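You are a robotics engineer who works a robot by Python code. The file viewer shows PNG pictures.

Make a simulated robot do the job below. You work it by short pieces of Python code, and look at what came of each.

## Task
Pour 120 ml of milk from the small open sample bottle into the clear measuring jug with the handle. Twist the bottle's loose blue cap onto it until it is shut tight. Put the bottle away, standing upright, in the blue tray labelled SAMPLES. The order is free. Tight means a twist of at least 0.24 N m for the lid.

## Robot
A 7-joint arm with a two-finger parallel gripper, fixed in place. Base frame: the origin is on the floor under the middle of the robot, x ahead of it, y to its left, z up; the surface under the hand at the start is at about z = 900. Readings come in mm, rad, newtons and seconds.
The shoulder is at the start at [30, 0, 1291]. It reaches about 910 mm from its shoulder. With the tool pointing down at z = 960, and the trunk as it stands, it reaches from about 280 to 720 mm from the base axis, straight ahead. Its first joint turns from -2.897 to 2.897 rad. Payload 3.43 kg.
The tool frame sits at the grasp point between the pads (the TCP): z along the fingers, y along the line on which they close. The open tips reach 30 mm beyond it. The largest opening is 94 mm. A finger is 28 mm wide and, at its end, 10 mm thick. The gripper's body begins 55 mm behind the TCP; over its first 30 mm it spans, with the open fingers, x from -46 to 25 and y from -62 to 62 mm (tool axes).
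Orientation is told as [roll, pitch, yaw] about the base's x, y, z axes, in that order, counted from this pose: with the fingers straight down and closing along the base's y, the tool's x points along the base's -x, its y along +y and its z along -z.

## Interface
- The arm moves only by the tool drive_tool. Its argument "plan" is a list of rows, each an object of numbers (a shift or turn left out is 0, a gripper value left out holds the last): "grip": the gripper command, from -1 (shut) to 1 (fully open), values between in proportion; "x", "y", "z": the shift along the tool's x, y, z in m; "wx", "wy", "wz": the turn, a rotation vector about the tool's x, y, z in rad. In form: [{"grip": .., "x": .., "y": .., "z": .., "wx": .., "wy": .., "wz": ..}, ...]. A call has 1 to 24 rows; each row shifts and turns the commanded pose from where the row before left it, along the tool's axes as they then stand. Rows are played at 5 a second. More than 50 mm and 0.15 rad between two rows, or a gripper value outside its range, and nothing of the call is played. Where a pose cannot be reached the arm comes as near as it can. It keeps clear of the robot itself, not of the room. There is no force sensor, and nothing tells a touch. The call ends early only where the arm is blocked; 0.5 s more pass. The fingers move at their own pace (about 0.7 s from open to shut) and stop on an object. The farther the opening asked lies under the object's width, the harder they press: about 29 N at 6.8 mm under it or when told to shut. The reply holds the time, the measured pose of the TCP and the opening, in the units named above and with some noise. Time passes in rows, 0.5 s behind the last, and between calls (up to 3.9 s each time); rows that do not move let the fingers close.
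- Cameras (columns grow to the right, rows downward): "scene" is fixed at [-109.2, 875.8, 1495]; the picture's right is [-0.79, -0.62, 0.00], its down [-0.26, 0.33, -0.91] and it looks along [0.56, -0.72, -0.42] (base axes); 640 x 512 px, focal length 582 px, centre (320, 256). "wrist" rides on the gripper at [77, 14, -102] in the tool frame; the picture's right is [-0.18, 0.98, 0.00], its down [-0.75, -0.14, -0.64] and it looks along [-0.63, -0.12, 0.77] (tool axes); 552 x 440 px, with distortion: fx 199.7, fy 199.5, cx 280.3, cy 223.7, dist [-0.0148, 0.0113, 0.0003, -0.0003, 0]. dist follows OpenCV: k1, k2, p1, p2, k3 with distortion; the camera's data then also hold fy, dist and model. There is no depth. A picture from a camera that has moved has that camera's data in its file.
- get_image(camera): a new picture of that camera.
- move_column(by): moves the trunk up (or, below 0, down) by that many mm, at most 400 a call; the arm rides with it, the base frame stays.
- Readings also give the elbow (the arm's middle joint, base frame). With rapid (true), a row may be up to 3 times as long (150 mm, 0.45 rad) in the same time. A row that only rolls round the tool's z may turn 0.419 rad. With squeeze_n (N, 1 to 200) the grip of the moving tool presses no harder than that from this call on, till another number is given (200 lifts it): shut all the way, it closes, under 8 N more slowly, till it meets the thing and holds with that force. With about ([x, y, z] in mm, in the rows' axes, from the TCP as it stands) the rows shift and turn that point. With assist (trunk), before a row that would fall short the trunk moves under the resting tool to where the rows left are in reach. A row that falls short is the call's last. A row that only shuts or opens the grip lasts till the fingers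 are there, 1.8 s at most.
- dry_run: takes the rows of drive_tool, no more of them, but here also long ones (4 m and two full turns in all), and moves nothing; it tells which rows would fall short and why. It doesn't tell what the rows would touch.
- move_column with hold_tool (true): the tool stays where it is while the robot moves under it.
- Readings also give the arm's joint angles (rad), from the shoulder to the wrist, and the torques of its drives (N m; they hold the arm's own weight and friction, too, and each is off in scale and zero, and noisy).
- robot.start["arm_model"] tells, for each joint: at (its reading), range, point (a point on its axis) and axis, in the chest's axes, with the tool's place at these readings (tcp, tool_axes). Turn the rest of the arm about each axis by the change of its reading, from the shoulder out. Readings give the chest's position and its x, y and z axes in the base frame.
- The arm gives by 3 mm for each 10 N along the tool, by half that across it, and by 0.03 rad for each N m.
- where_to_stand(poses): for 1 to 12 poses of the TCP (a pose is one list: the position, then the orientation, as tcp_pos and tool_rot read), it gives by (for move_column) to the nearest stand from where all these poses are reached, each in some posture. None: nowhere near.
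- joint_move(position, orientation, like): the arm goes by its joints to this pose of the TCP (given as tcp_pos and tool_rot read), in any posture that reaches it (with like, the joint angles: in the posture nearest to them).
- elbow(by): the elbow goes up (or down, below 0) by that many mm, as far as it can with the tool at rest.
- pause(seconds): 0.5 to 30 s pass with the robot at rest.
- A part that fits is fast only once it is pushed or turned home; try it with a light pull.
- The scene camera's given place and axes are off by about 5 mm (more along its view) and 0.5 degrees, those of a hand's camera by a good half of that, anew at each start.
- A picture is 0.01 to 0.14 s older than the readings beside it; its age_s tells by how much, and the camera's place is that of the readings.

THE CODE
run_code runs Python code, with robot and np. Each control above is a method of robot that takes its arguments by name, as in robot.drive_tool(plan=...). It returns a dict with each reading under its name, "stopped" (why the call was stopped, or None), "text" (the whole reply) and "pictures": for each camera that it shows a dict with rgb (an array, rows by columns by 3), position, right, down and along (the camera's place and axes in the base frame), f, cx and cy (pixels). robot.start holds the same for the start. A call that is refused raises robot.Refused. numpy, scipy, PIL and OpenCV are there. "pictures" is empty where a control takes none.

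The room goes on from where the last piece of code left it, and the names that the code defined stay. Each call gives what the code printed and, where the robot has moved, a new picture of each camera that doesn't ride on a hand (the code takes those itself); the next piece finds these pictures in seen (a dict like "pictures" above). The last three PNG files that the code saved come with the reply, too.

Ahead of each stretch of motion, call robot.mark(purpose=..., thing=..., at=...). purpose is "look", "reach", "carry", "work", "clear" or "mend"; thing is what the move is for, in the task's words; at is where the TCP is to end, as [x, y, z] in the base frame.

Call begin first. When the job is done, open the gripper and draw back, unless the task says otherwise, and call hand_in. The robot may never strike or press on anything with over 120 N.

Request:
begin()

```text
The code runs in /workdir/runs/start0.
t: 0.0
tcp_pos: [361.7, -107.2, 1372.3]
tool_rot: [0.002, 0.001, 0.0]
finger_gap: 94.2
joint angles: [0.197, -0.051, -0.11, 1.967, -0.005, 1.223, -0.305]
joint torques: [0.48, -9.31, 0.66, -8.35, 0.01, -0.04, 0.09]
elbow: [48.2, -6.1, 1655.8]
trunk travel left (down, up): [-300.0, 290.0]
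chest position: [-0.0, -0.6, 1290.8]
chest axes: [[1.0, 0.0, -0.0001], [0.0, 1.0, 0.0], [0.0001, 0.0, 1.0]]
at 0 s; pictures: scene
```

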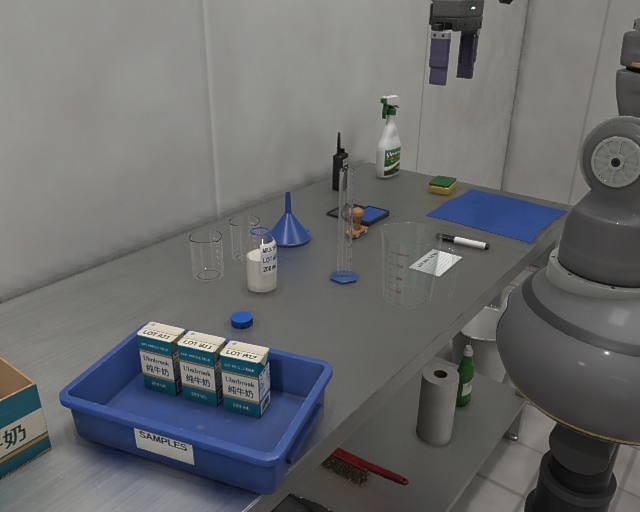

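```python
from PIL import Image
import cv2
s=robot.start
print({k:v for k,v in s.items() if k not in('pictures',)})
for k,p in s['pictures'].items(): print(k,{a:b for a,b in p.items() if a!='rgb'})
w=robot.get_image(camera='wrist')
print(w['text'])
p=w['pictures']['wrist']; print({a:b for a,b in p.items() if a!='rgb'})
Image.fromarray(p['rgb']).resize((1104,880),Image.LANCZOS).save('w0.png')
sc=s['pictures']['scene']
Image.fromarray(sc['rgb'][150:360,170:490]).resize((1280,840),Image.LANCZOS).save('s0.png')
```

```text
{'stopped': None, 'text': 't: 0.0\ntcp_pos: [361.7, -107.2, 1372.3]\ntool_rot: [0.002, 0.001, 0.0]\nfinger_gap: 94.2\njoint angles: [0.197, -0.051, -0.11, 1.967, -0.005, 1.223, -0.305]\njoint torques: [0.48, -9.31, 0.66, -8.35, 0.01, -0.04, 0.09]\nelbow: [48.2, -6.1, 1655.8]\ntrunk travel left (down, up): [-300.0, 290.0]\nchest position: [-0.0, -0.6, 1290.8]\nchest axes: [[1.0, 0.0, -0.0001], [0.0, 1.0, 0.0], [0.0001, 0.0, 1.0]]', 't': 0.0, 'tcp_pos': [361.7, -107.2, 1372.3], 'tool_rot': [0.002, 0.001, 0.0], 'finger_gap': 94.2, 'joint angles': [0.197, -0.051, -0.11, 1.967, -0.005, 1.223, -0.305], 'joint torques': [0.48, -9.31, 0.66, -8.35, 0.01, -0.04, 0.09], 'elbow': [48.2, -6.1, 1655.8], 'trunk travel left (down, up)': [-300.0, 290.0], 'chest position': [-0.0, -0.6, 1290.8], 'chest axes': [[1.0, 0.0, -0.0001], [0.0, 1.0, 0.0], [0.0001, 0.0, 1.0]], 'arm_model': {'at': [0.19705, -0.04992, -0.1103, 1.96699, -0.00576, 1.22417, -0.30508], 'range': [[-2.86234, 2.86234], [-1.46608, 2.05949], [-2.56563, 2.56563], [0.03491, 2.56563], [-2.86234, 2.86234], [-2.00713, 2.00713], [-3.00197, 3.00197]], 'point': [[29.9, 0.0, -165.4], [29.8, 0.0, 0.2], [24.5, 1.1, 109.3], [47.7, -7.7, 365.7], [156.2, -42.2, 364.4], [361.2, -106.7, 286.8], [361.2, -106.7, 216.8]], 'axis':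 [[0.0001, 0.0, -1.0], [0.1958, 0.9806, 0.0], [-0.0491, 0.0098, 0.9987], [0.3024, 0.9532, 0.0055], [0.8971, -0.2826, -0.3396], [0.3005, 0.9538, 0.0], [0.0002, 0.0, -1.0]], 'slides': [False, False, False, False, False, False, False], 'tcp': [361.2, -106.7, 81.8], 'tool_axes': [[-1.0, 0.0001, -0.0002], [0.0001, 1.0, 0.0], [0.0002, 0.0, -1.0]]}}
scene {'position': array([-109.2,  875.8, 1495. ]), 'right': array([-0.7885, -0.6151,  0.    ]), 'down': array([-0.2569,  0.3293, -0.9086]), 'along': array([ 0.5589, -0.7164, -0.4176]), 'f': 581.8, 'cx': 320.0, 'cy': 256.0, 'age_s': 0.064}
wrist {'position': array([ 283.1,  -92.7, 1473.4]), 'right': array([0.1836, 0.983 , 0.0014]), 'down': array([ 0.7535, -0.1417,  0.6421]), 'along': array([ 0.6313, -0.1167, -0.7666]), 'f': 199.7, 'cx': 280.3, 'cy': 223.7, 'fy': 199.5, 'dist': array([-0.0148,  0.0113,  0.0003, -0.0003,  0.    ]), 'model': 'radial', 'age_s': 0.042}
taken
{'position': array([ 283.1,  -92.7, 1473.4]), 'right': array([0.1836, 0.983 , 0.0014]), 'down': array([ 0.7535, -0.1417,  0.6421]), 'along': array([ 0.6313, -0.1167, -0.7666]), 'f': 199.7, 'cx': 280.3, 'cy': 223.7, 'fy': 199.5, 'dist': array([-0.0148,  0.0113,  0.0003, -0.0003,  0.    ]), 'model': 'radial', 'age_s': 0.042}
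at 0 s; pictures: w0.png, s0.png
```

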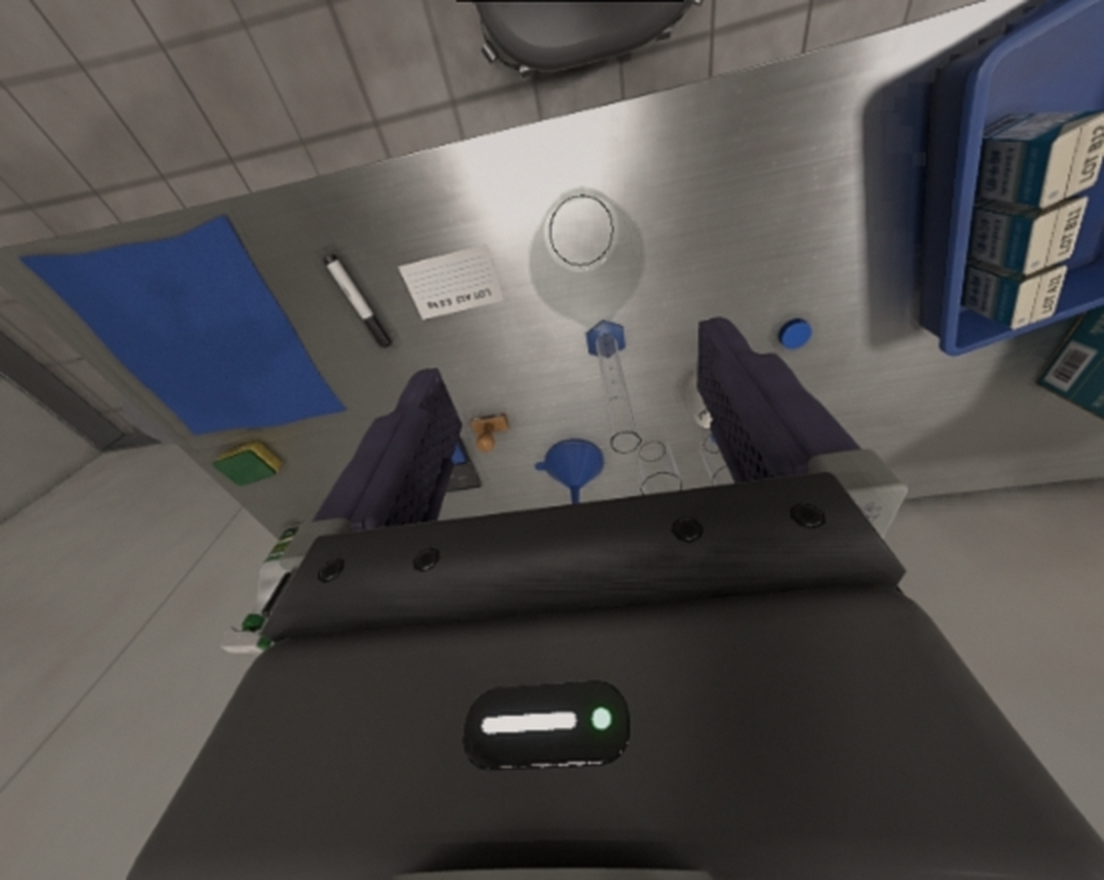

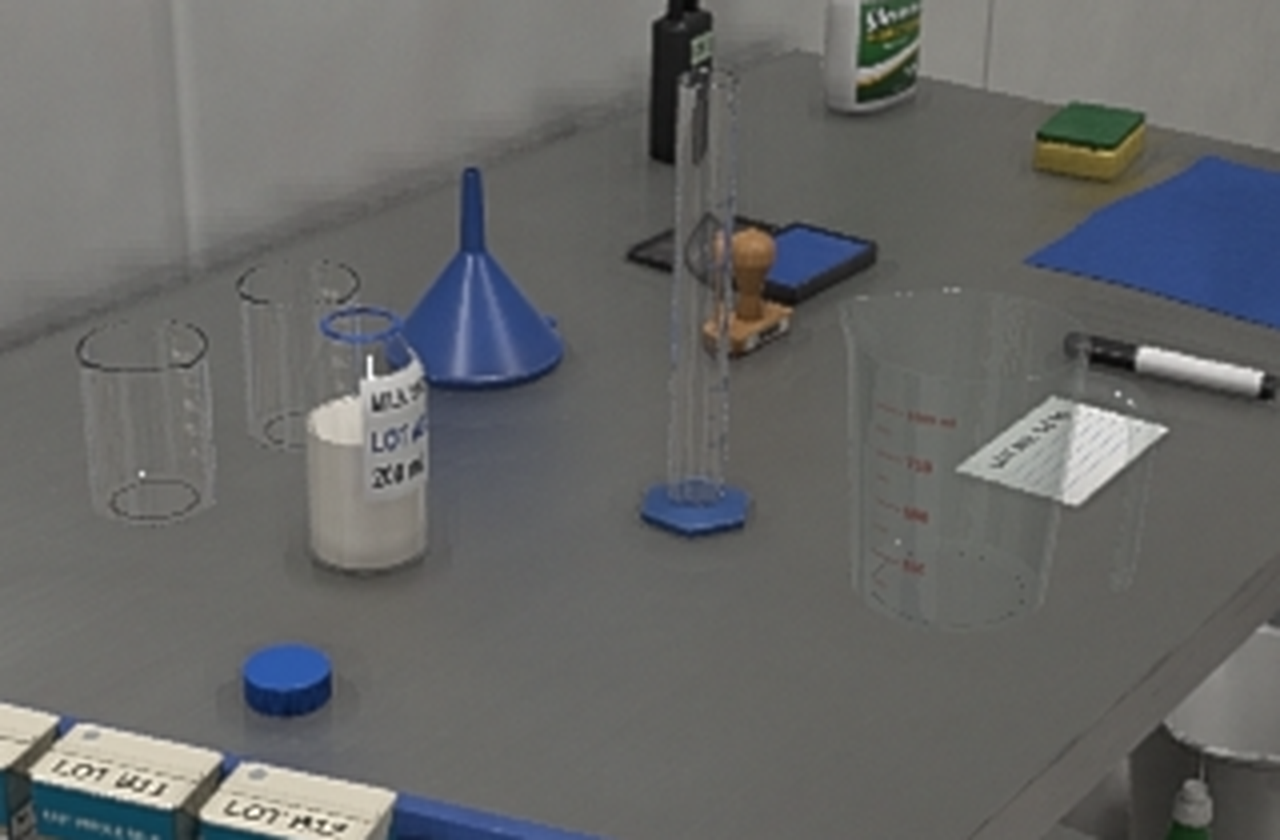

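```python
from scipy.spatial.transform import Rotation as Rot
def grab(cam,n=8):
    ps=[robot.get_image(camera=cam)['pictures'][cam] for _ in range(n)]
    q=dict(ps[-1]); q['rgb']=np.mean([p['rgb'].astype(float) for p in ps],0)
    for k in('position','right','down','along'): q[k]=np.mean([p[k] for p in ps],0)
    return q
def ray(p,u,v):
    if 'dist' in p:
        K=np.array([[p['f'],0,p['cx']],[0,p['fy'],p['cy']],[0,0,1]])
        x,y=cv2.undistortPoints(np.array([[[u,v]]],float),K,np.array(p['dist']))[0,0]
    else: x,y=(u-p['cx'])/p['f'],(v-p['cy'])/p['f']
    d=x*p['right']+y*p['down']+p['along']; return d/np.linalg.norm(d)
def onz(p,u,v,z):
    d=ray(p,u,v); return p['position']+d*(z-p['position'][2])/d[2]
def proj(p,X):
    X=np.atleast_2d(X)-p['position']
    c=np.stack([X@p['right'],X@p['down'],X@p['along']],1)
    x,y=c[:,0]/c[:,2],c[:,1]/c[:,2]
    if 'dist' in p:
        k1,k2,p1,p2,k3=p['dist']; r2=x*x+y*y; f=1+k1*r2+k2*r2*r2
        x,y=x*f+2*p1*x*y+p2*(r2+2*x*x),y*f+p1*(r2+2*y*y)+2*p2*x*y
    return np.stack([p['f']*x+p['cx'],p.get('fy',p['f'])*y+p['cy']],1)
def tri(*obs):
    A=np.zeros((3,3));b=np.zeros(3)
    for p,u,v in obs:
        d=ray(p,u,v);M=np.eye(3)-np.outer(d,d);A+=M;b+=M@p['position']
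    X=np.linalg.solve(A,b)
    return X,[round(float(np.linalg.norm(np.cross(X-p['position'],ray(p,u,v)))),1) for p,u,v in obs]
from PIL import ImageDraw
def crop(p,box,k,name,gain=None,pts=None,grid=10):
    x0,y0,x1,y1=box
    a=np.array(p['rgb'],float)[y0:y1,x0:x1]
    if gain: a=(a-gain[0])*255/(gain[1]-gain[0])
    im=Image.fromarray(np.clip(a,0,255).astype(np.uint8)).resize(((x1-x0)*k,(y1-y0)*k),Image.BICUBIC)
    d=ImageDraw.Draw(im)
    if grid:
        for x in range((x0//grid+1)*grid,x1,grid):
            X=(x-x0+.5)*k; d.line([X,0,X,8],fill=(255,255,0)); d.text((X+2,8),str(x),fill=(255,255,0))
        for y in range((y0//grid+1)*grid,y1,grid):
            Y=(y-y0+.5)*k; d.line([0,Y,8,Y],fill=(255,255,0)); d.text((10,Y-5),str(y),fill=(255,255,0))
    if pts is not None:
        for u,v in pts:
            X,Y=(u-x0+.5)*k,(v-y0+.5)*k; d.ellipse([X-1,Y-1,X+1,Y+1],fill=(255,0,0))
    im.save(name)
S0=grab('scene',12); W0=grab('wrist',12)
crop(S0,(220,215,300,335),9,'a.png')
crop(S0,(370,205,470,320),9,'b.png',gain=(60,190))
crop(W0,(240,75,420,255),6,'c.png')
```

```text
at 0 s; pictures: a.png, b.png, c.png
```

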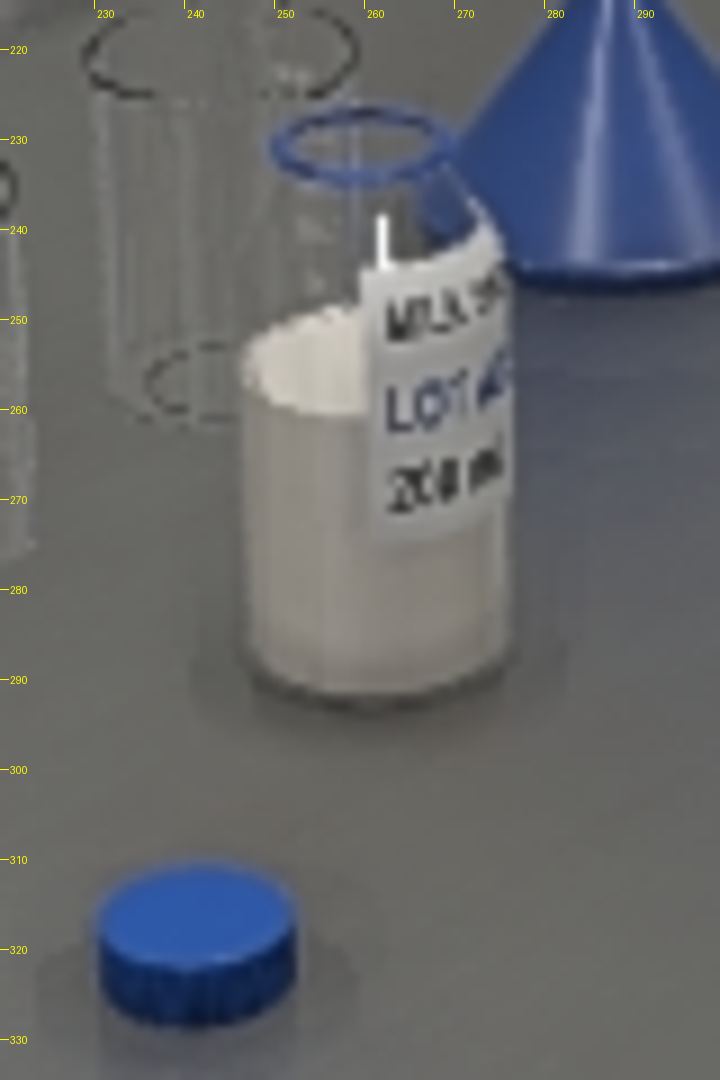

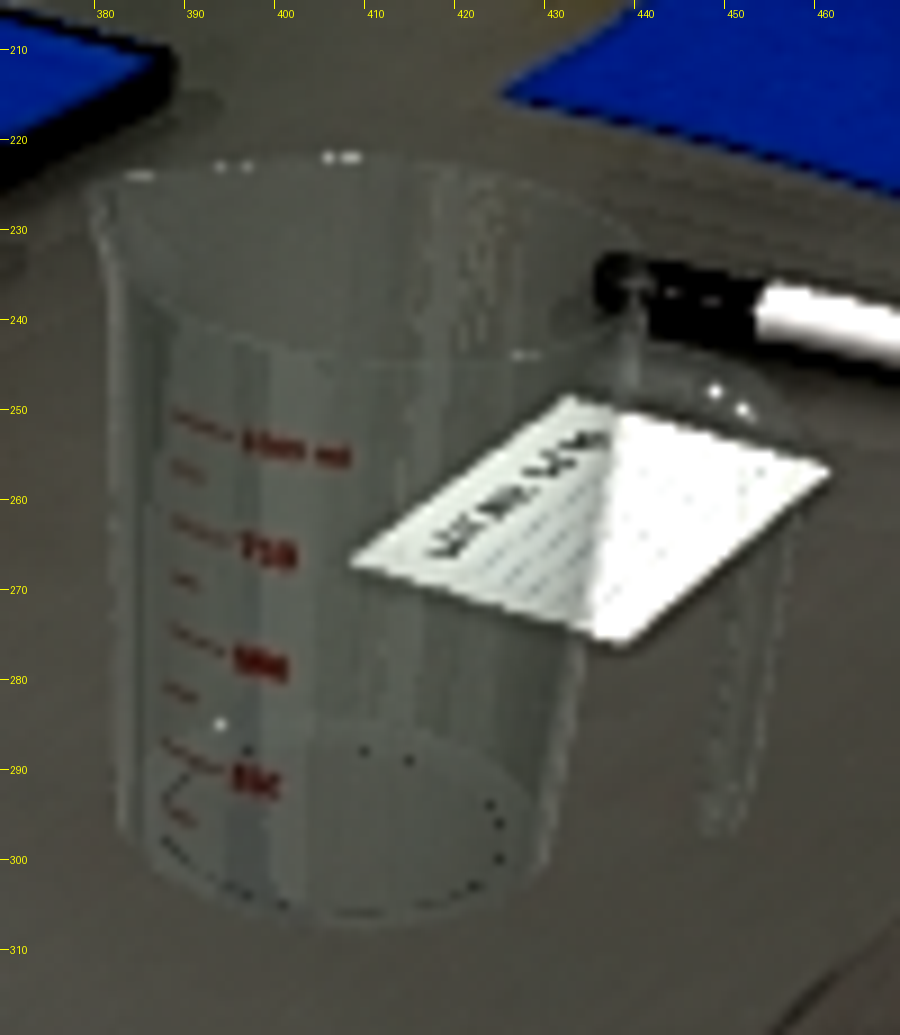

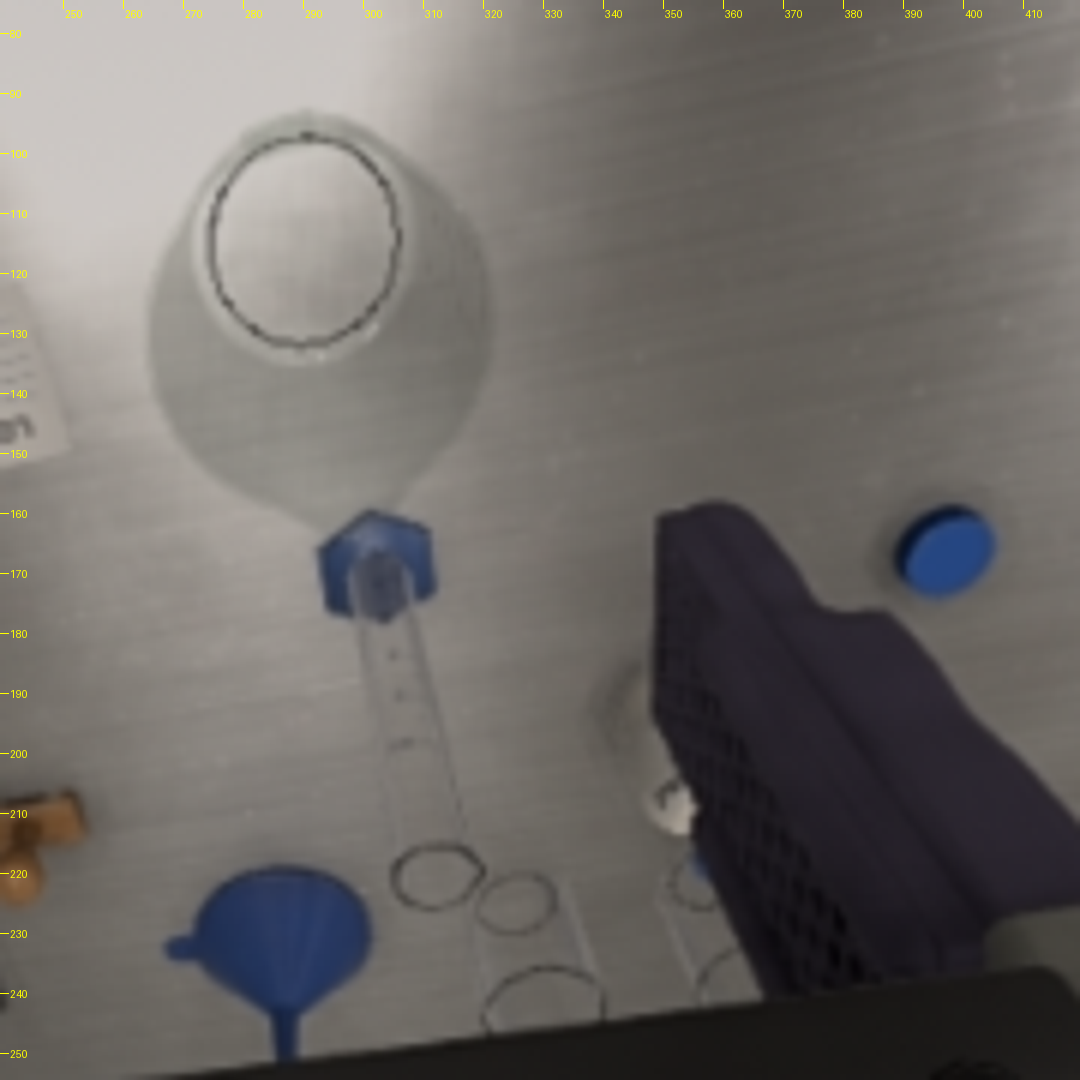

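```python
print('cap',tri((S0,241.4,316.2),(W0,397.6,166.8)))
print('jugbase',tri((S0,407,296),(W0,290.2,114.6)))
print('cylbase',tri((S0,343.7,276),(W0,302.3,168.5)))
print('cyltop',tri((S0,346.5,169),(W0,312.3,220.4)))
print('funnel tip')
for n,(u,v) in dict(botbase=(261.5,285.5),gl1=(208.5,274.5),gl2=(245,257),funnel=(290,238),cyl=(343.7,277),jug=(407,296),cap=(241.4,323)).items(): print(n,onz(S0,u,v,900).round(0))
crop(W0,(180,105,270,175),10,'a.png')
crop(S0,(40,300,350,512),4,'b.png',grid=20)
crop(W0,(420,0,552,220),5,'c.png',gain=(0,200))
```

```text
cap (array([596.50115117, 205.76393717, 920.41343202]), [8.0, 8.0])
jugbase (array([402.77844176, -85.56607826, 907.85185017]), [5.4, 5.4])
cylbase (array([554.50918384, -71.47530935, 911.22176345]), [7.6, 7.6])
cyltop (array([ 556.26530523,  -72.99211506, 1155.05105457]), [6.1, 6.1])
funnel tip
botbase [693.  57. 900.]
gl1 [826.  92. 900.]
gl2 [828. -28. 900.]
funnel [ 819. -186.  900.]
cyl [574. -88. 900.]
jug [415. -98. 900.]
cap [615. 197. 900.]
at 0 s; pictures: a.png, b.png, c.png
```

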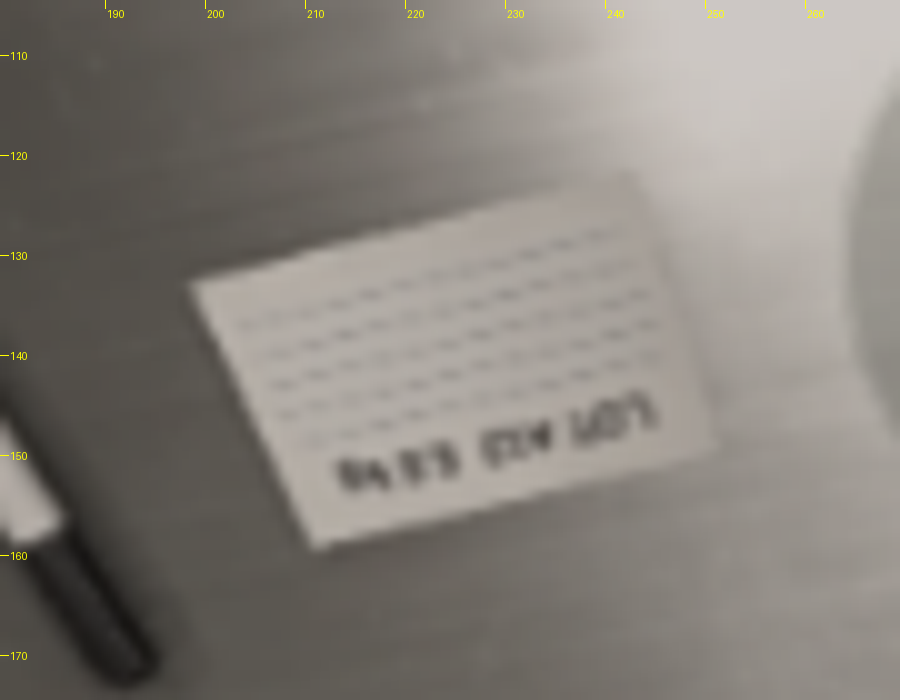

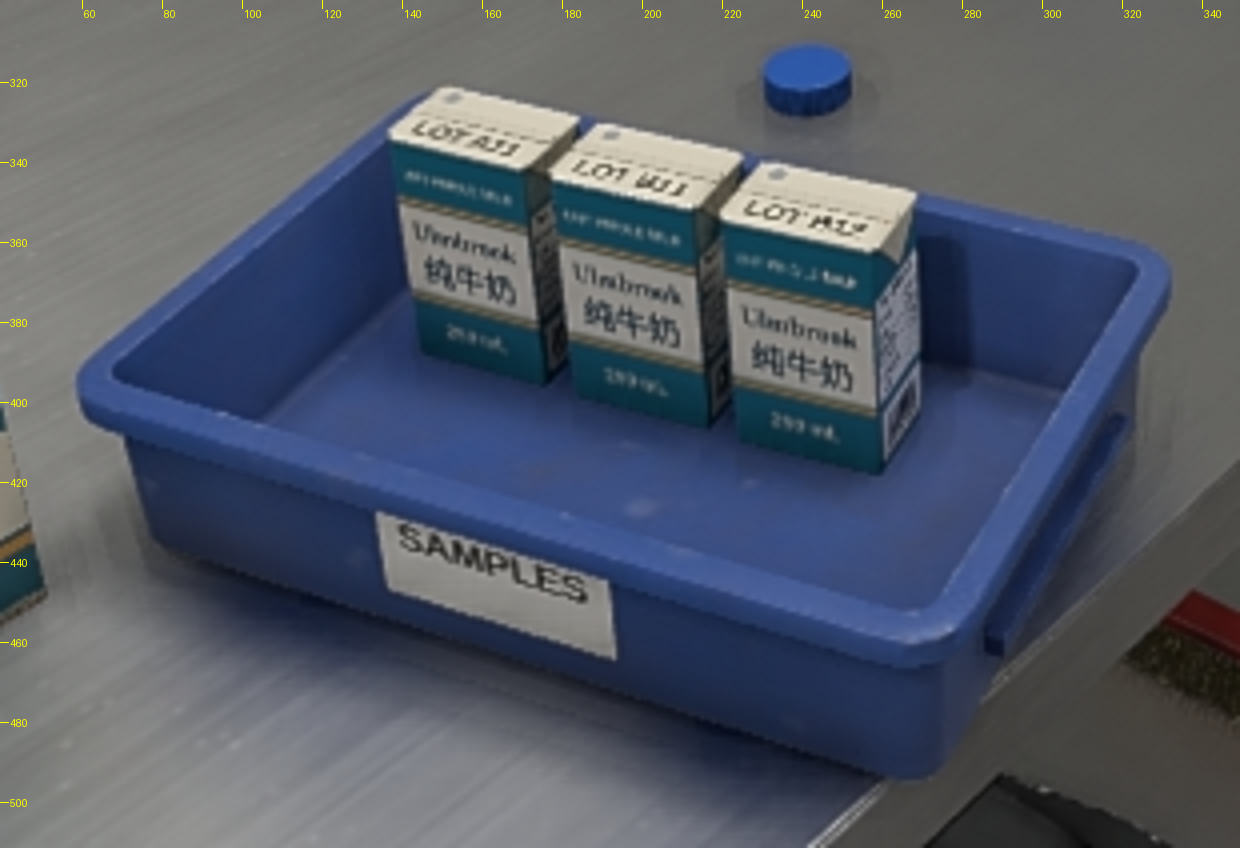

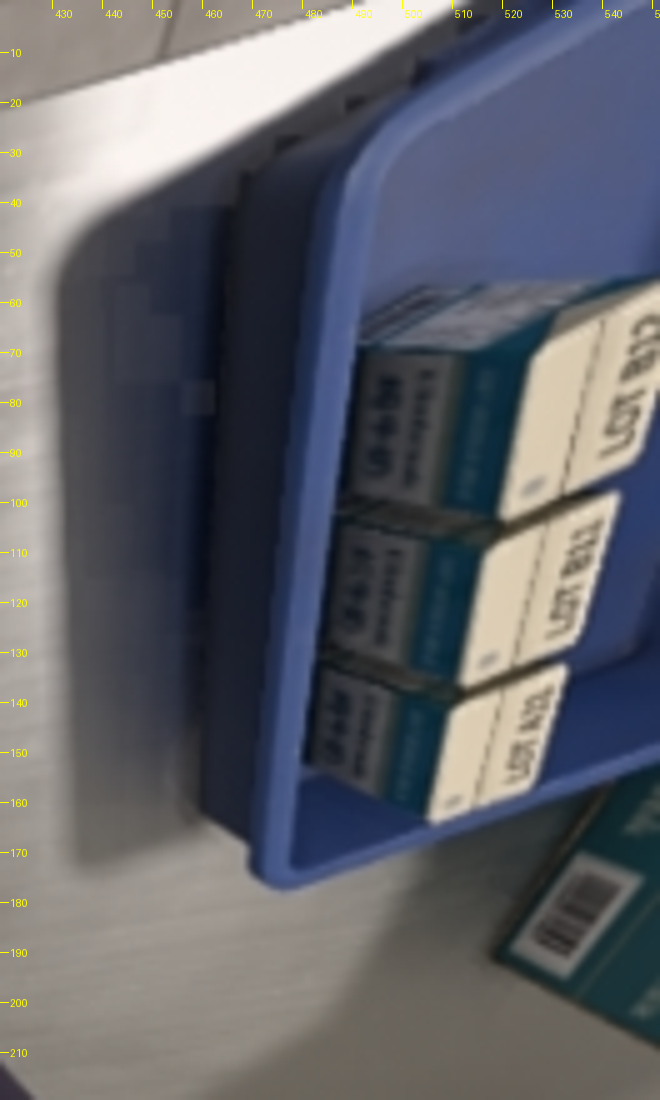

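```python
R0=np.diag([-1.,1,-1])
def rpy2R(r): return Rot.from_euler('xyz',r).as_matrix()@R0
def R2rpy(R): return Rot.from_matrix(R@R0).as_euler('xyz')
tp=np.array(s['tcp_pos']); Rt=rpy2R(s['tool_rot'])
pts=[tp+Rt@np.array([x,y,30.]) for x in(-14,14) for y in(-57,-47,47,57)]
crop(S0,(410,0,530,100),9,'a.png',pts=proj(S0,pts))
crop(S0,(410,160,580,260),7,'b.png')
crop(W0,(0,95,200,255),6,'c.png',gain=(0,160))
print(proj(S0,pts))
```

```text
[[458.65597601  79.19302704]
 [456.24684436  79.78703964]
 [431.92060183  85.78509076]
 [429.13929207  86.47087025]
 [472.76696852  80.5097817 ]
 [470.41789349  81.1215304 ]
 [446.67214263  87.305425  ]
 [443.95419296  88.01323644]]
at 0 s; pictures: a.png, b.png, c.png
```

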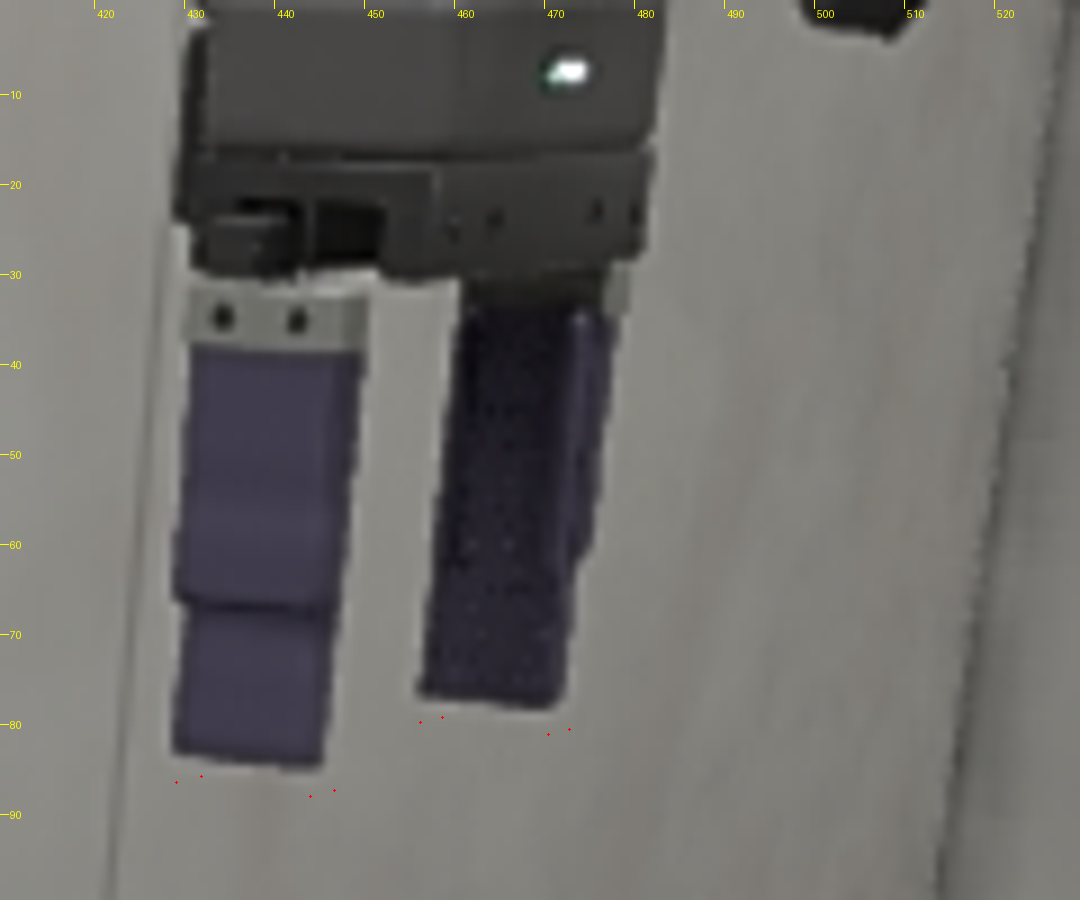

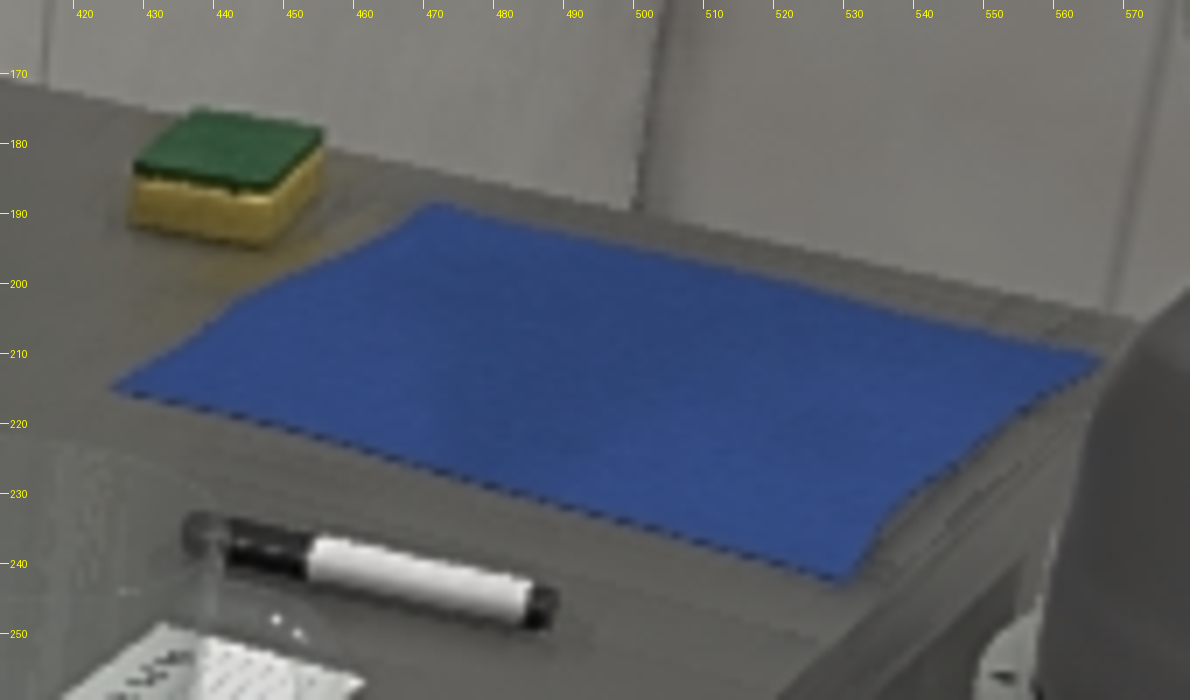

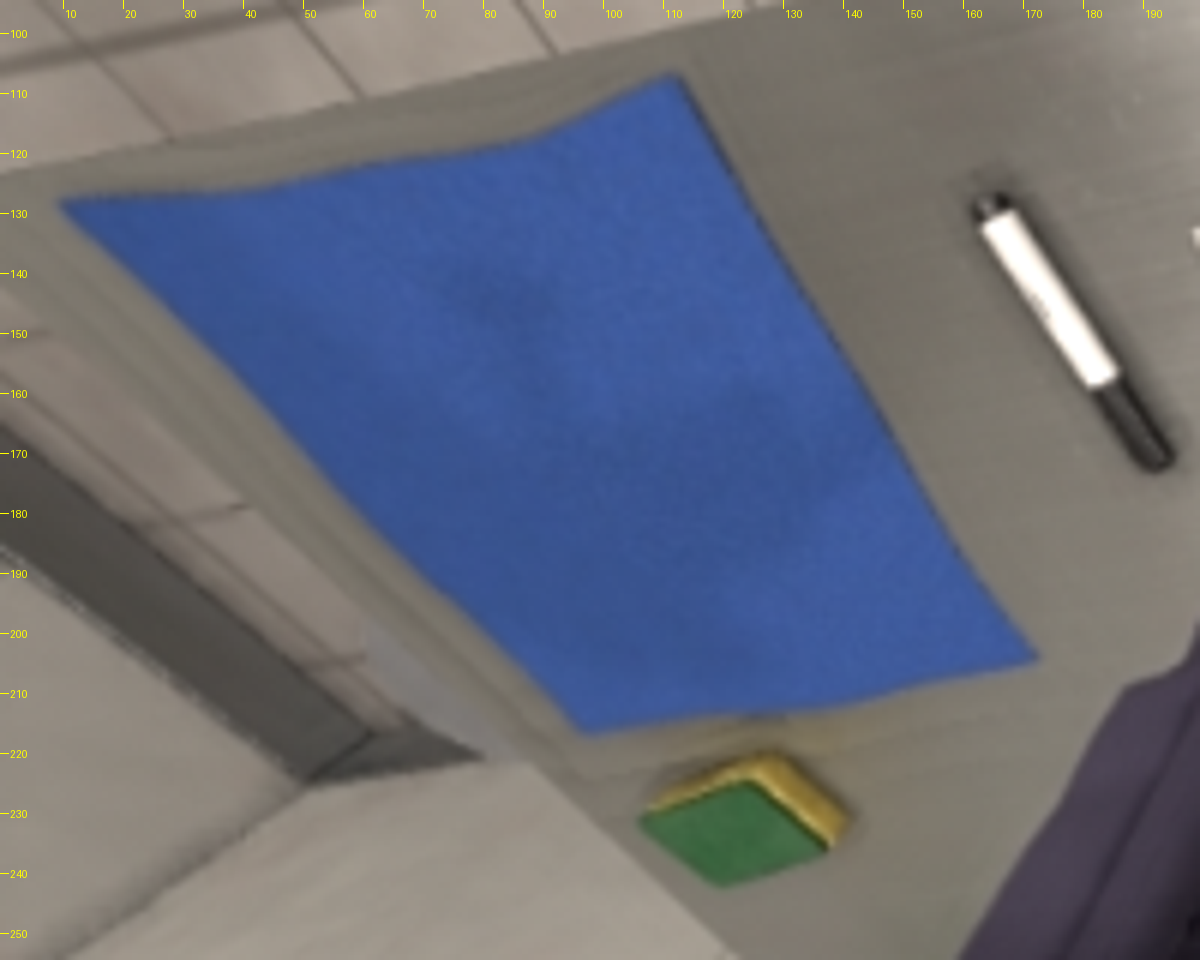

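```python
from scipy.optimize import least_squares
def adj(p,c):
    q=dict(p); M=np.stack([p['right'],p['down'],p['along']],1)
    U,_,Vt=np.linalg.svd(M); M=U@Vt
    q['position']=p['position']+M@c[:3]; M=M@Rot.from_rotvec(c[3:6]).as_matrix()
    q['right'],q['down'],q['along']=M.T; return q
VIEWS={'S0':S0,'W0':W0}
OBS={ # name: (height above table or None, {view:(u,v)})
'cap':(None,{'S0':(241.4,316.2),'W0':(397.6,166.8)}),
'cyltop':(None,{'S0':(346.5,169),'W0':(312.3,220.4)}),
'card1':(0.5,{'S0':(408.3,266.9),'W0':(251.6,149.3)}),
'card2':(0.5,{'S0':(432.8,248.4),'W0':(210.8,159.7)}),
'card3':(0.5,{'S0':(462,256.8),'W0':(198.3,132.7)}),
'card4':(0.5,{'S0':(438.7,276.5),'W0':(243,121.6)}),
'cl1':(2,{'S0':(424.8,214.7),'W0':(173.2,204.2)}),
'cl2':(2,{'S0':(471.3,188),'W0':(96.8,217.3)}),
'cl3':(2,{'S0':(567.8,210.8),'W0':(8.5,127.8)}),
'cl4':(2,{'S0':(530,242.4),'W0':(112,106.2)}),
'ca1':(None,{'S0':(152.7,323.7),'W0':(510.3,159.8)}),
'ca2':(None,{'S0':(192.3,333),'W0':(517,131.6)}),
'ca3':(None,{'S0':(234,342.8),'W0':(526,97)}),
}
KNOWN=[('S0',tp+Rt@np.array([-14,57,30.]),(428.6,83.3)),('S0',tp+Rt@np.array([14,57,30.]),(444.8,85.1)),
       ('S0',tp+Rt@np.array([-14,-47,30.]),(455.7,77.1)),('S0',tp+Rt@np.array([14,-47,30.]),(470.6,78.4))]
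def BA(verbose=True):
    global CS,CW,ZT,PT
    names=list(OBS); X0=[tri(*[(VIEWS[v],*uv) for v,uv in OBS[n][1].items()])[0] for n in names]
    def res(x):
        cs,cw,zt=x[:6],x[6:12],x[12]; P=x[13:].reshape(-1,3)
        V={k:adj(p,cs if k[0]=='S' else cw) for k,p in VIEWS.items()}
        r=[cs[:3]/np.array([4,4,7]),cs[3:]/0.007,cw[:3]/2.5,cw[3:]/0.005,[(zt-900)/8]]
        for n,X in zip(names,P):
            h,o=OBS[n]
            for v,uv in o.items(): r.append((proj(V[v],X)[0]-uv)/0.5)
            if h is not None: r.append([(X[2]-zt-h)/1.0])
        for v,X,uv in KNOWN: r.append((proj(V[v],X)[0]-uv)/0.8)
        return np.concatenate(r)
    o=least_squares(res,np.r_[np.zeros(12),900,np.ravel(X0)],x_scale='jac',loss='soft_l1')
    CS,CW,ZT=o.x[:6],o.x[6:12],o.x[12]; PT=dict(zip(names,o.x[13:].reshape(-1,3)))
    if verbose:
        print('cost',o.cost,'CS',CS.round(4),'CW',CW.round(4),'ZT',ZT)
        for n in names: print(n,PT[n].round(1),{v:(proj(adj(VIEWS[v],CS if v[0]=='S' else CW),PT[n])[0]-uv).round(1).tolist() for v,uv in OBS[n][1].items()})
np.set_printoptions(suppress=True,linewidth=150)
BA()
S=adj(S0,CS);W=adj(W0,CW)
for n,(u,v) in dict(botbase=(261.3,285.7),gl1=(208.5,274.5),gl2=(245,257),funnel=(290,238),cyl=(343.7,277),jug=(407,296),cap=(241.4,323)).items(): print(n,onz(S,u,v,ZT).round(0))
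print(tri((S,407,296),(W,290.2,114.6)), tri((S,411,233.5),(W,293,129)))
for uv in [(59,396),(145,322),(332,365),(272,460)]: print(onz(S,*uv,ZT+80).round(0))
```

```text
cost 6.23180896756707 CS [ 0.8167 -0.3469  2.1243 -0.0061  0.0022 -0.0072] CW [ 0.2453  3.3115 -2.4868 -0.0071 -0.0031  0.0002] ZT 899.4700238774104
cap [600.4 204.4 915.1] {'S0': [0.2, 0.1], 'W0': [0.2, 0.4]}
cyltop [ 561.1  -76.  1150.2] {'S0': [0.1, 0.1], 'W0': [0.1, 0.1]}
card1 [ 474.2 -213.1  900.1] {'S0': [0.2, 0.2], 'W0': [0.1, 0.2]}
card2 [ 480.3 -342.   900.2] {'S0': [-0.2, 0.2], 'W0': [-0.2, -0.1]}
card3 [ 402.1 -344.3  899.9] {'S0': [-0.0, -0.0], 'W0': [-0.0, -0.0]}
card4 [ 397.7 -215.3  899.7] {'S0': [-0.2, -0.3], 'W0': [-0.0, -0.3]}
cl1 [ 608.  -536.2  901.5] {'S0': [0.2, 0.1], 'W0': [0.2, 0.2]}
cl2 [ 608.8 -845.4  901.5] {'S0': [0.1, 0.1], 'W0': [0.0, 0.1]}
cl3 [ 301.3 -831.1  901.2] {'S0': [-0.4, -0.3], 'W0': [-0.1, -0.2]}
cl4 [ 302.7 -529.5  901.6] {'S0': [0.1, 0.2], 'W0': [0.0, 0.1]}
ca1 [ 578.1  416.3 1009.3] {'S0': [-0.0, -0.0], 'W0': [-0.0, -0.1]}
ca2 [ 509.5  394.9 1008.9] {'S0': [-0.0, -0.0], 'W0': [-0.0, -0.0]}
ca3 [ 440.7  373.7 1008.6] {'S0': [-0.0, -0.0], 'W0': [-0.0, -0.1]}
botbase [678.  68. 899.]
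gl1 [807. 103. 899.]
gl2 [809. -15. 899.]
funnel [ 801. -171.  899.]
cyl [563. -78. 899.]
jug [407. -91. 899.]
cap [602. 204. 899.]
(array([405.42592642, -89.56953055, 900.30833931]), [0.5, 0.5]) (array([ 404.68715283,  -88.01600543, 1043.07732723]), [2.5, 2.5])
[567. 586. 979.]
[635. 393. 979.]
[317. 294. 979.]
[258. 492. 979.]
at 0 s; pictures: none, as the robot has not moved
```

```python
def circ(c,r,n=40,R=np.eye(3)):
    a=np.linspace(0,2*np.pi,n,endpoint=False); return np.array(c)+(np.stack([r*np.cos(a),r*np.sin(a),0*a],1))@R.T
B=np.array([678,68,899.5])
pts=np.vstack([circ(B,31.5),circ(B+[0,0,73],30),circ(B+[0,0,127],20.5),circ([600.4,204.4,915],21),circ([600.4,204.4,899.5],21)])
crop(S,(220,215,300,335),9,'a.png',pts=proj(S,pts))
J=np.array([405.4,-89.6,899.5])
pts=np.vstack([circ(J,48),circ(J+[0,0,148],56)])
crop(S,(370,205,470,320),9,'b.png',gain=(60,190),pts=proj(S,pts))
crop(W,(250,75,340,185),9,'c.png',pts=proj(W,pts))
am=s['arm_model']; AX=np.array(am['axis']);AX/=np.linalg.norm(AX,axis=1)[:,None];PN=np.array(am['point']);Q0=np.array(am['at']);RG=np.array(am['range'])
def fk(q,chest=np.array([0,-0.6,1290.8])):
    R=np.eye(3);t=np.zeros(3);P=[]
    for i in range(7):
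        P.append(R@PN[i]+t+chest)
        Ri=Rot.from_rotvec(AX[i]*(q[i]-Q0[i])).as_matrix(); t=t+R@(PN[i]-Ri@PN[i]); R=R@Ri
    return R@np.array(am['tcp'])+t+chest, R@np.array(am['tool_axes']).T, np.array(P)
def ik(p,R,q,chest=np.array([0,-0.6,1290.8])):
    q=np.array(q,float)
    for it in range(60):
        p1,R1,_=fk(q,chest); e=np.r_[(p-p1)/300,Rot.from_matrix(R@R1.T).as_rotvec()]
        if np.linalg.norm(e)<1e-4: break
        Jm=np.zeros((6,7))
        for i in range(7):
            d=q.copy();d[i]+=1e-5;p2,R2,_=fk(d,chest);Jm[:,i]=np.r_[(p2-p1)/300,Rot.from_matrix(R2@R1.T).as_rotvec()]/1e-5
        dq=Jm.T@np.linalg.solve(Jm@Jm.T+1e-3*np.eye(6),e); q=np.clip(q+dq*min(1,.3/np.abs(dq).max()),RG[:,0],RG[:,1])
    return q,np.linalg.norm(e)
print(fk(s['joint angles'])[0])
```

```text
[ 361.42100351 -107.097057   1372.97133646]
at 0 s; pictures: a.png, b.png, c.png
```

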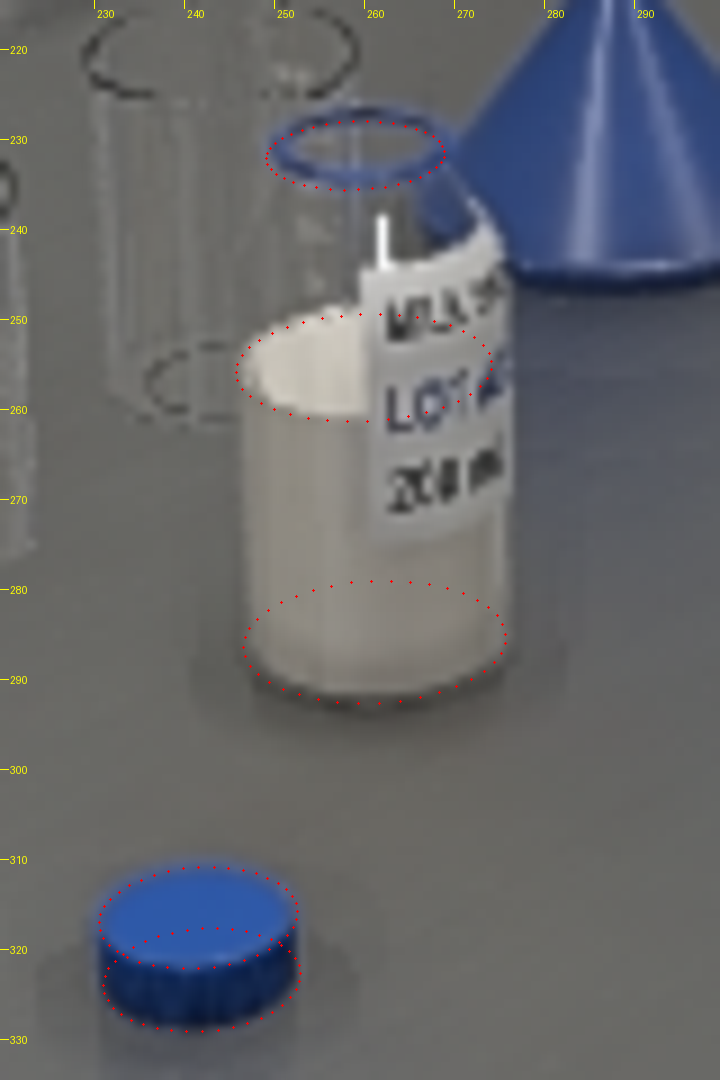

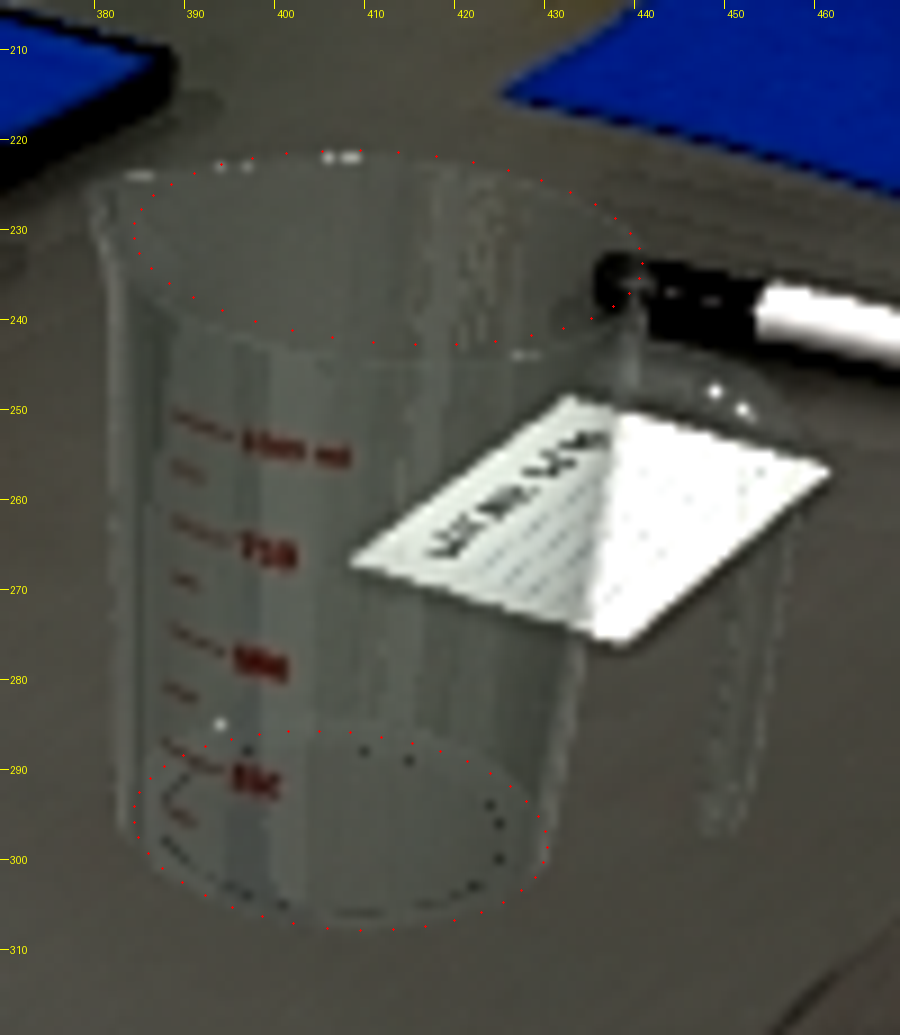

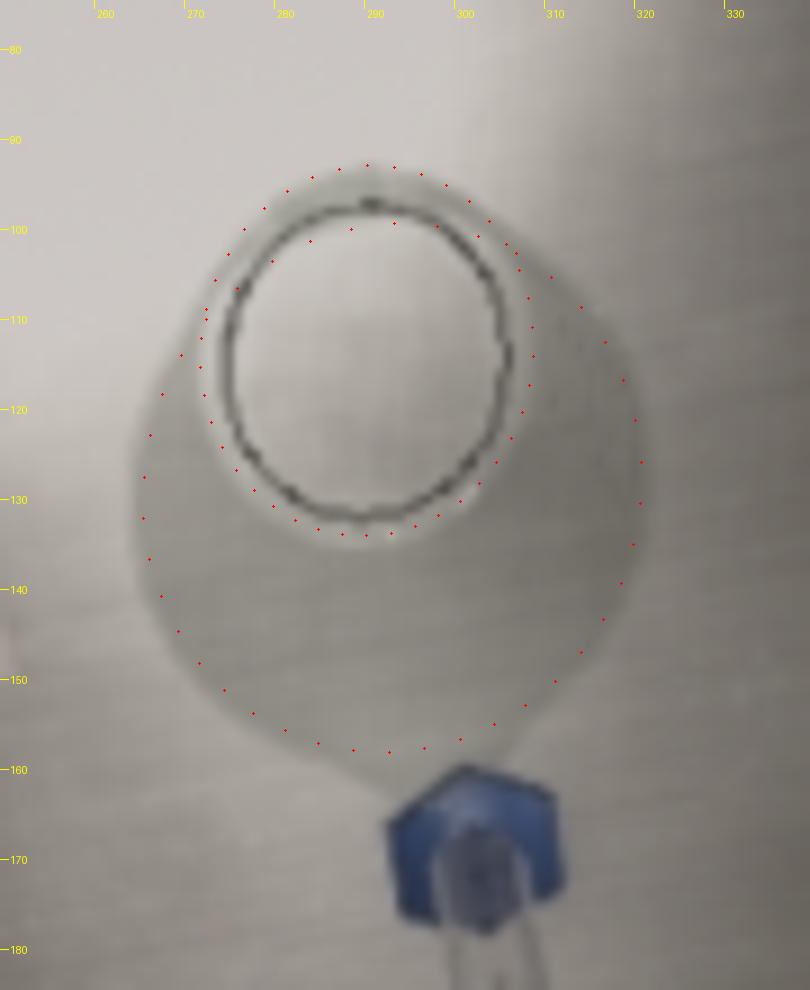

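```python
from scipy.interpolate import CubicSpline, PchipInterpolator
from scipy.spatial.transform import RotationSpline, Slerp
rad=np.radians
def Rha(head,alpha): return rpy2R([0,rad(alpha-90),rad(head)])
CMD=[np.array([361.4,-107.0,1372.5]),rpy2R([0,0,0])]
def torows(poses,grip=None,start=None):
    p,R=start or CMD; rows=[]
    for i,(p1,R1) in enumerate(poses):
        d=R.T@(p1-p)/1000; w=Rot.from_matrix(R.T@R1).as_rotvec()
        r=dict(x=d[0],y=d[1],z=d[2],wx=w[0],wy=w[1],wz=w[2])
        if grip is not None:
            g=grip[i] if hasattr(grip,'__len__') else grip
            if g is not None: r['grip']=g
        rows.append({k:float(v) for k,v in r.items()}); p,R=p1,R1
    return rows
def ease(n,a=0.3):
    t=(np.arange(n)+.5)/n; v=np.minimum(1,np.minimum(t,1-t)/a); v=np.sin(v*np.pi/2); return np.cumsum(v)/v.sum()
def path(wps,n,start=None,a=0.3,rw=250):
    wps=[tuple(start or CMD)]+list(wps)
    P=np.array([w[0] for w in wps],float); Rs=Rot.from_matrix(np.array([w[1] for w in wps]))
    L=np.hypot(np.linalg.norm(np.diff(P,axis=0),axis=1),rw*(Rs[:-1].inv()*Rs[1:]).magnitude()); u=np.r_[0,np.cumsum(L)]/L.sum()
    t=np.clip(ease(n,a),0,1); ps=PchipInterpolator(u,P)(t); rs=Slerp(u,Rs)(np.clip(t,0,u[-1])).as_matrix()
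    return list(zip(ps,rs))
def stat(rows): return len(rows),round(max(np.linalg.norm([r['x'],r['y'],r['z']]) for r in rows)*1000,1),round(max(np.linalg.norm([r['wx'],r['wy'],r['wz']]) for r in rows),3)
LOG=[]
def go(poses,grip=None,show=True,**kw):
    global CMD,last
    rows=torows(poses,grip); last=robot.drive_tool(plan=rows,**kw); LOG.append(last)
    CMD=[np.array(poses[-1][0],float),poses[-1][1]]
    if show or last['stopped']:
        print(last['text']); print('err',(np.array(last['tcp_pos'])-CMD[0]).round(1),Rot.from_matrix(rpy2R(last['tool_rot'])@CMD[1].T).as_rotvec().round(4),'stopped',last['stopped'])
    return last
HD=-25;AL=40
RG_=Rha(HD,AL); B=np.array([679,67,899.5])
G=B+[0,0,70]-8*RG_[:,2]; PRE=G-75*RG_[:,2]
ps=path([(np.array([480,115,1190.]),Rha(-17,55)),(PRE-45*RG_[:,2]+[0,0,8],Rha(HD,AL+1)),(PRE,RG_)],18)
print(G,PRE,stat(torows(ps)))
q=np.array(s['joint angles'])
for p,R in ps:
    q,e=ik(p,R,q); print(p.round(0),q.round(2),round(e,3),fk(q)[2][3].round(0))
h=np.array([np.cos(rad(HD)),np.sin(rad(HD)),0])
more=[(G,RG_),(G+[-30,10,100],RG_),(np.array([480,60,1120.]),Rha(HD,55)),(np.array([340,-55,1100.]),Rha(HD,100)),(np.array([340,-55,1110.]),Rha(HD,128))]
for p,R in more:
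    q,e=ik(p,R,q); print(p.round(0),q.round(2),round(e,3),fk(q)[2][3].round(0))
print(robot.dry_run(plan=torows(ps+more))['text'])
```

```text
[673.44582365  69.58995497 974.64230088] [ 621.37542035   93.87078279 1022.8513716 ] (18, np.float64(41.4), np.float64(0.08))
[ 362. -101. 1370.] [ 0.19 -0.06 -0.1   1.98 -0.    1.21 -0.28] 0.0 [  46.   -7. 1657.]
[ 366.  -82. 1363.] [ 0.17 -0.07 -0.07  2.02 -0.    1.15 -0.22] 0.0 [  40.   -5. 1657.]
[ 372.  -54. 1351.] [ 0.13 -0.09 -0.02  2.08 -0.    1.07 -0.11] 0.0 [  35.   -2. 1657.]
[ 380.  -21. 1335.] [ 0.09 -0.09  0.04  2.13 -0.02  0.95  0.03] 0.0 [  34.    1. 1657.]
[ 392.   14. 1316.] [ 0.05 -0.07  0.11  2.18 -0.07  0.82  0.21] 0.0 [  41.    3. 1657.]
[ 406.   46. 1295.] [ 0.01 -0.03  0.19  2.22 -0.17  0.69  0.44] 0.0 [  57.    6. 1656.]
[ 421.   72. 1273.] [-0.04  0.04  0.24  2.24 -0.35  0.57  0.72] 0.0 [  81.   10. 1653.]
[ 437.   93. 1249.] [-0.11  0.12  0.25  2.24 -0.61  0.49  1.06] 0.0 [ 109.   17. 1648.]
[ 454.  107. 1225.] [-0.22  0.21  0.18  2.24 -0.92  0.44  1.44] 0.0 [ 138.   31. 1639.]
[ 472.  114. 1201.] [-0.35  0.3   0.07  2.24 -1.24  0.41  1.82] 0.0 [ 164.   51. 1627.]
[ 492.  115. 1175.] [-0.43  0.4  -0.02  2.21 -1.53  0.41  2.15] 0.0 [ 191.   74. 1611.]
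[ 515.  114. 1146.] [-0.47  0.52 -0.06  2.16 -1.74  0.44  2.4 ] 0.0 [ 221.   94. 1588.]
[ 541.  113. 1116.] [-0.47  0.65 -0.07  2.09 -1.88  0.5   2.57] 0.0 [ 253.  109. 1559.]
[ 567.  111. 1086.] [-0.46  0.77 -0.07  2.   -1.95  0.56  2.68] 0.0 [ 282.  121. 1527.]
[ 590.  108. 1060.] [-0.45  0.87 -0.07  1.92 -1.99  0.61  2.74] 0.0 [ 303.  129. 1497.]
[ 607.  102. 1040.] [-0.43  0.94 -0.08  1.85 -2.02  0.61  2.76] 0.0 [ 318.  129. 1475.]
[ 618.   96. 1027.] [-0.41  0.98 -0.08  1.81 -2.05  0.61  2.78] 0.0 [ 328.  127. 1461.]
[ 621.   94. 1023.] [-0.41  1.   -0.08  1.79 -2.06  0.61  2.78] 0.0 [ 331.  126. 1456.]
[673.  70. 975.] [-0.34  1.17 -0.11  1.56 -2.06  0.53  2.73] 0.0 [ 361.  114. 1398.]
[ 643.   80. 1075.] [-0.4   0.9  -0.13  1.77 -1.95  0.51  2.62] 0.0 [ 316.  116. 1488.]
[ 480.   60. 1120.] [-0.41  0.51 -0.12  2.28 -1.87  0.37  2.57] 0.0 [ 225.   80. 1590.]
[ 340.  -55. 1100.] [ 0.87  0.6   0.78  2.32 -0.62  0.65  0.83] 0.0 [ 196. -157. 1577.]
[ 340.  -55. 1110.] [ 0.88  0.86  0.81  2.01 -0.39  1.19  0.64] 0.0 [ 236. -209. 1509.]
every row is in reach
at 0 s; pictures: scene
```

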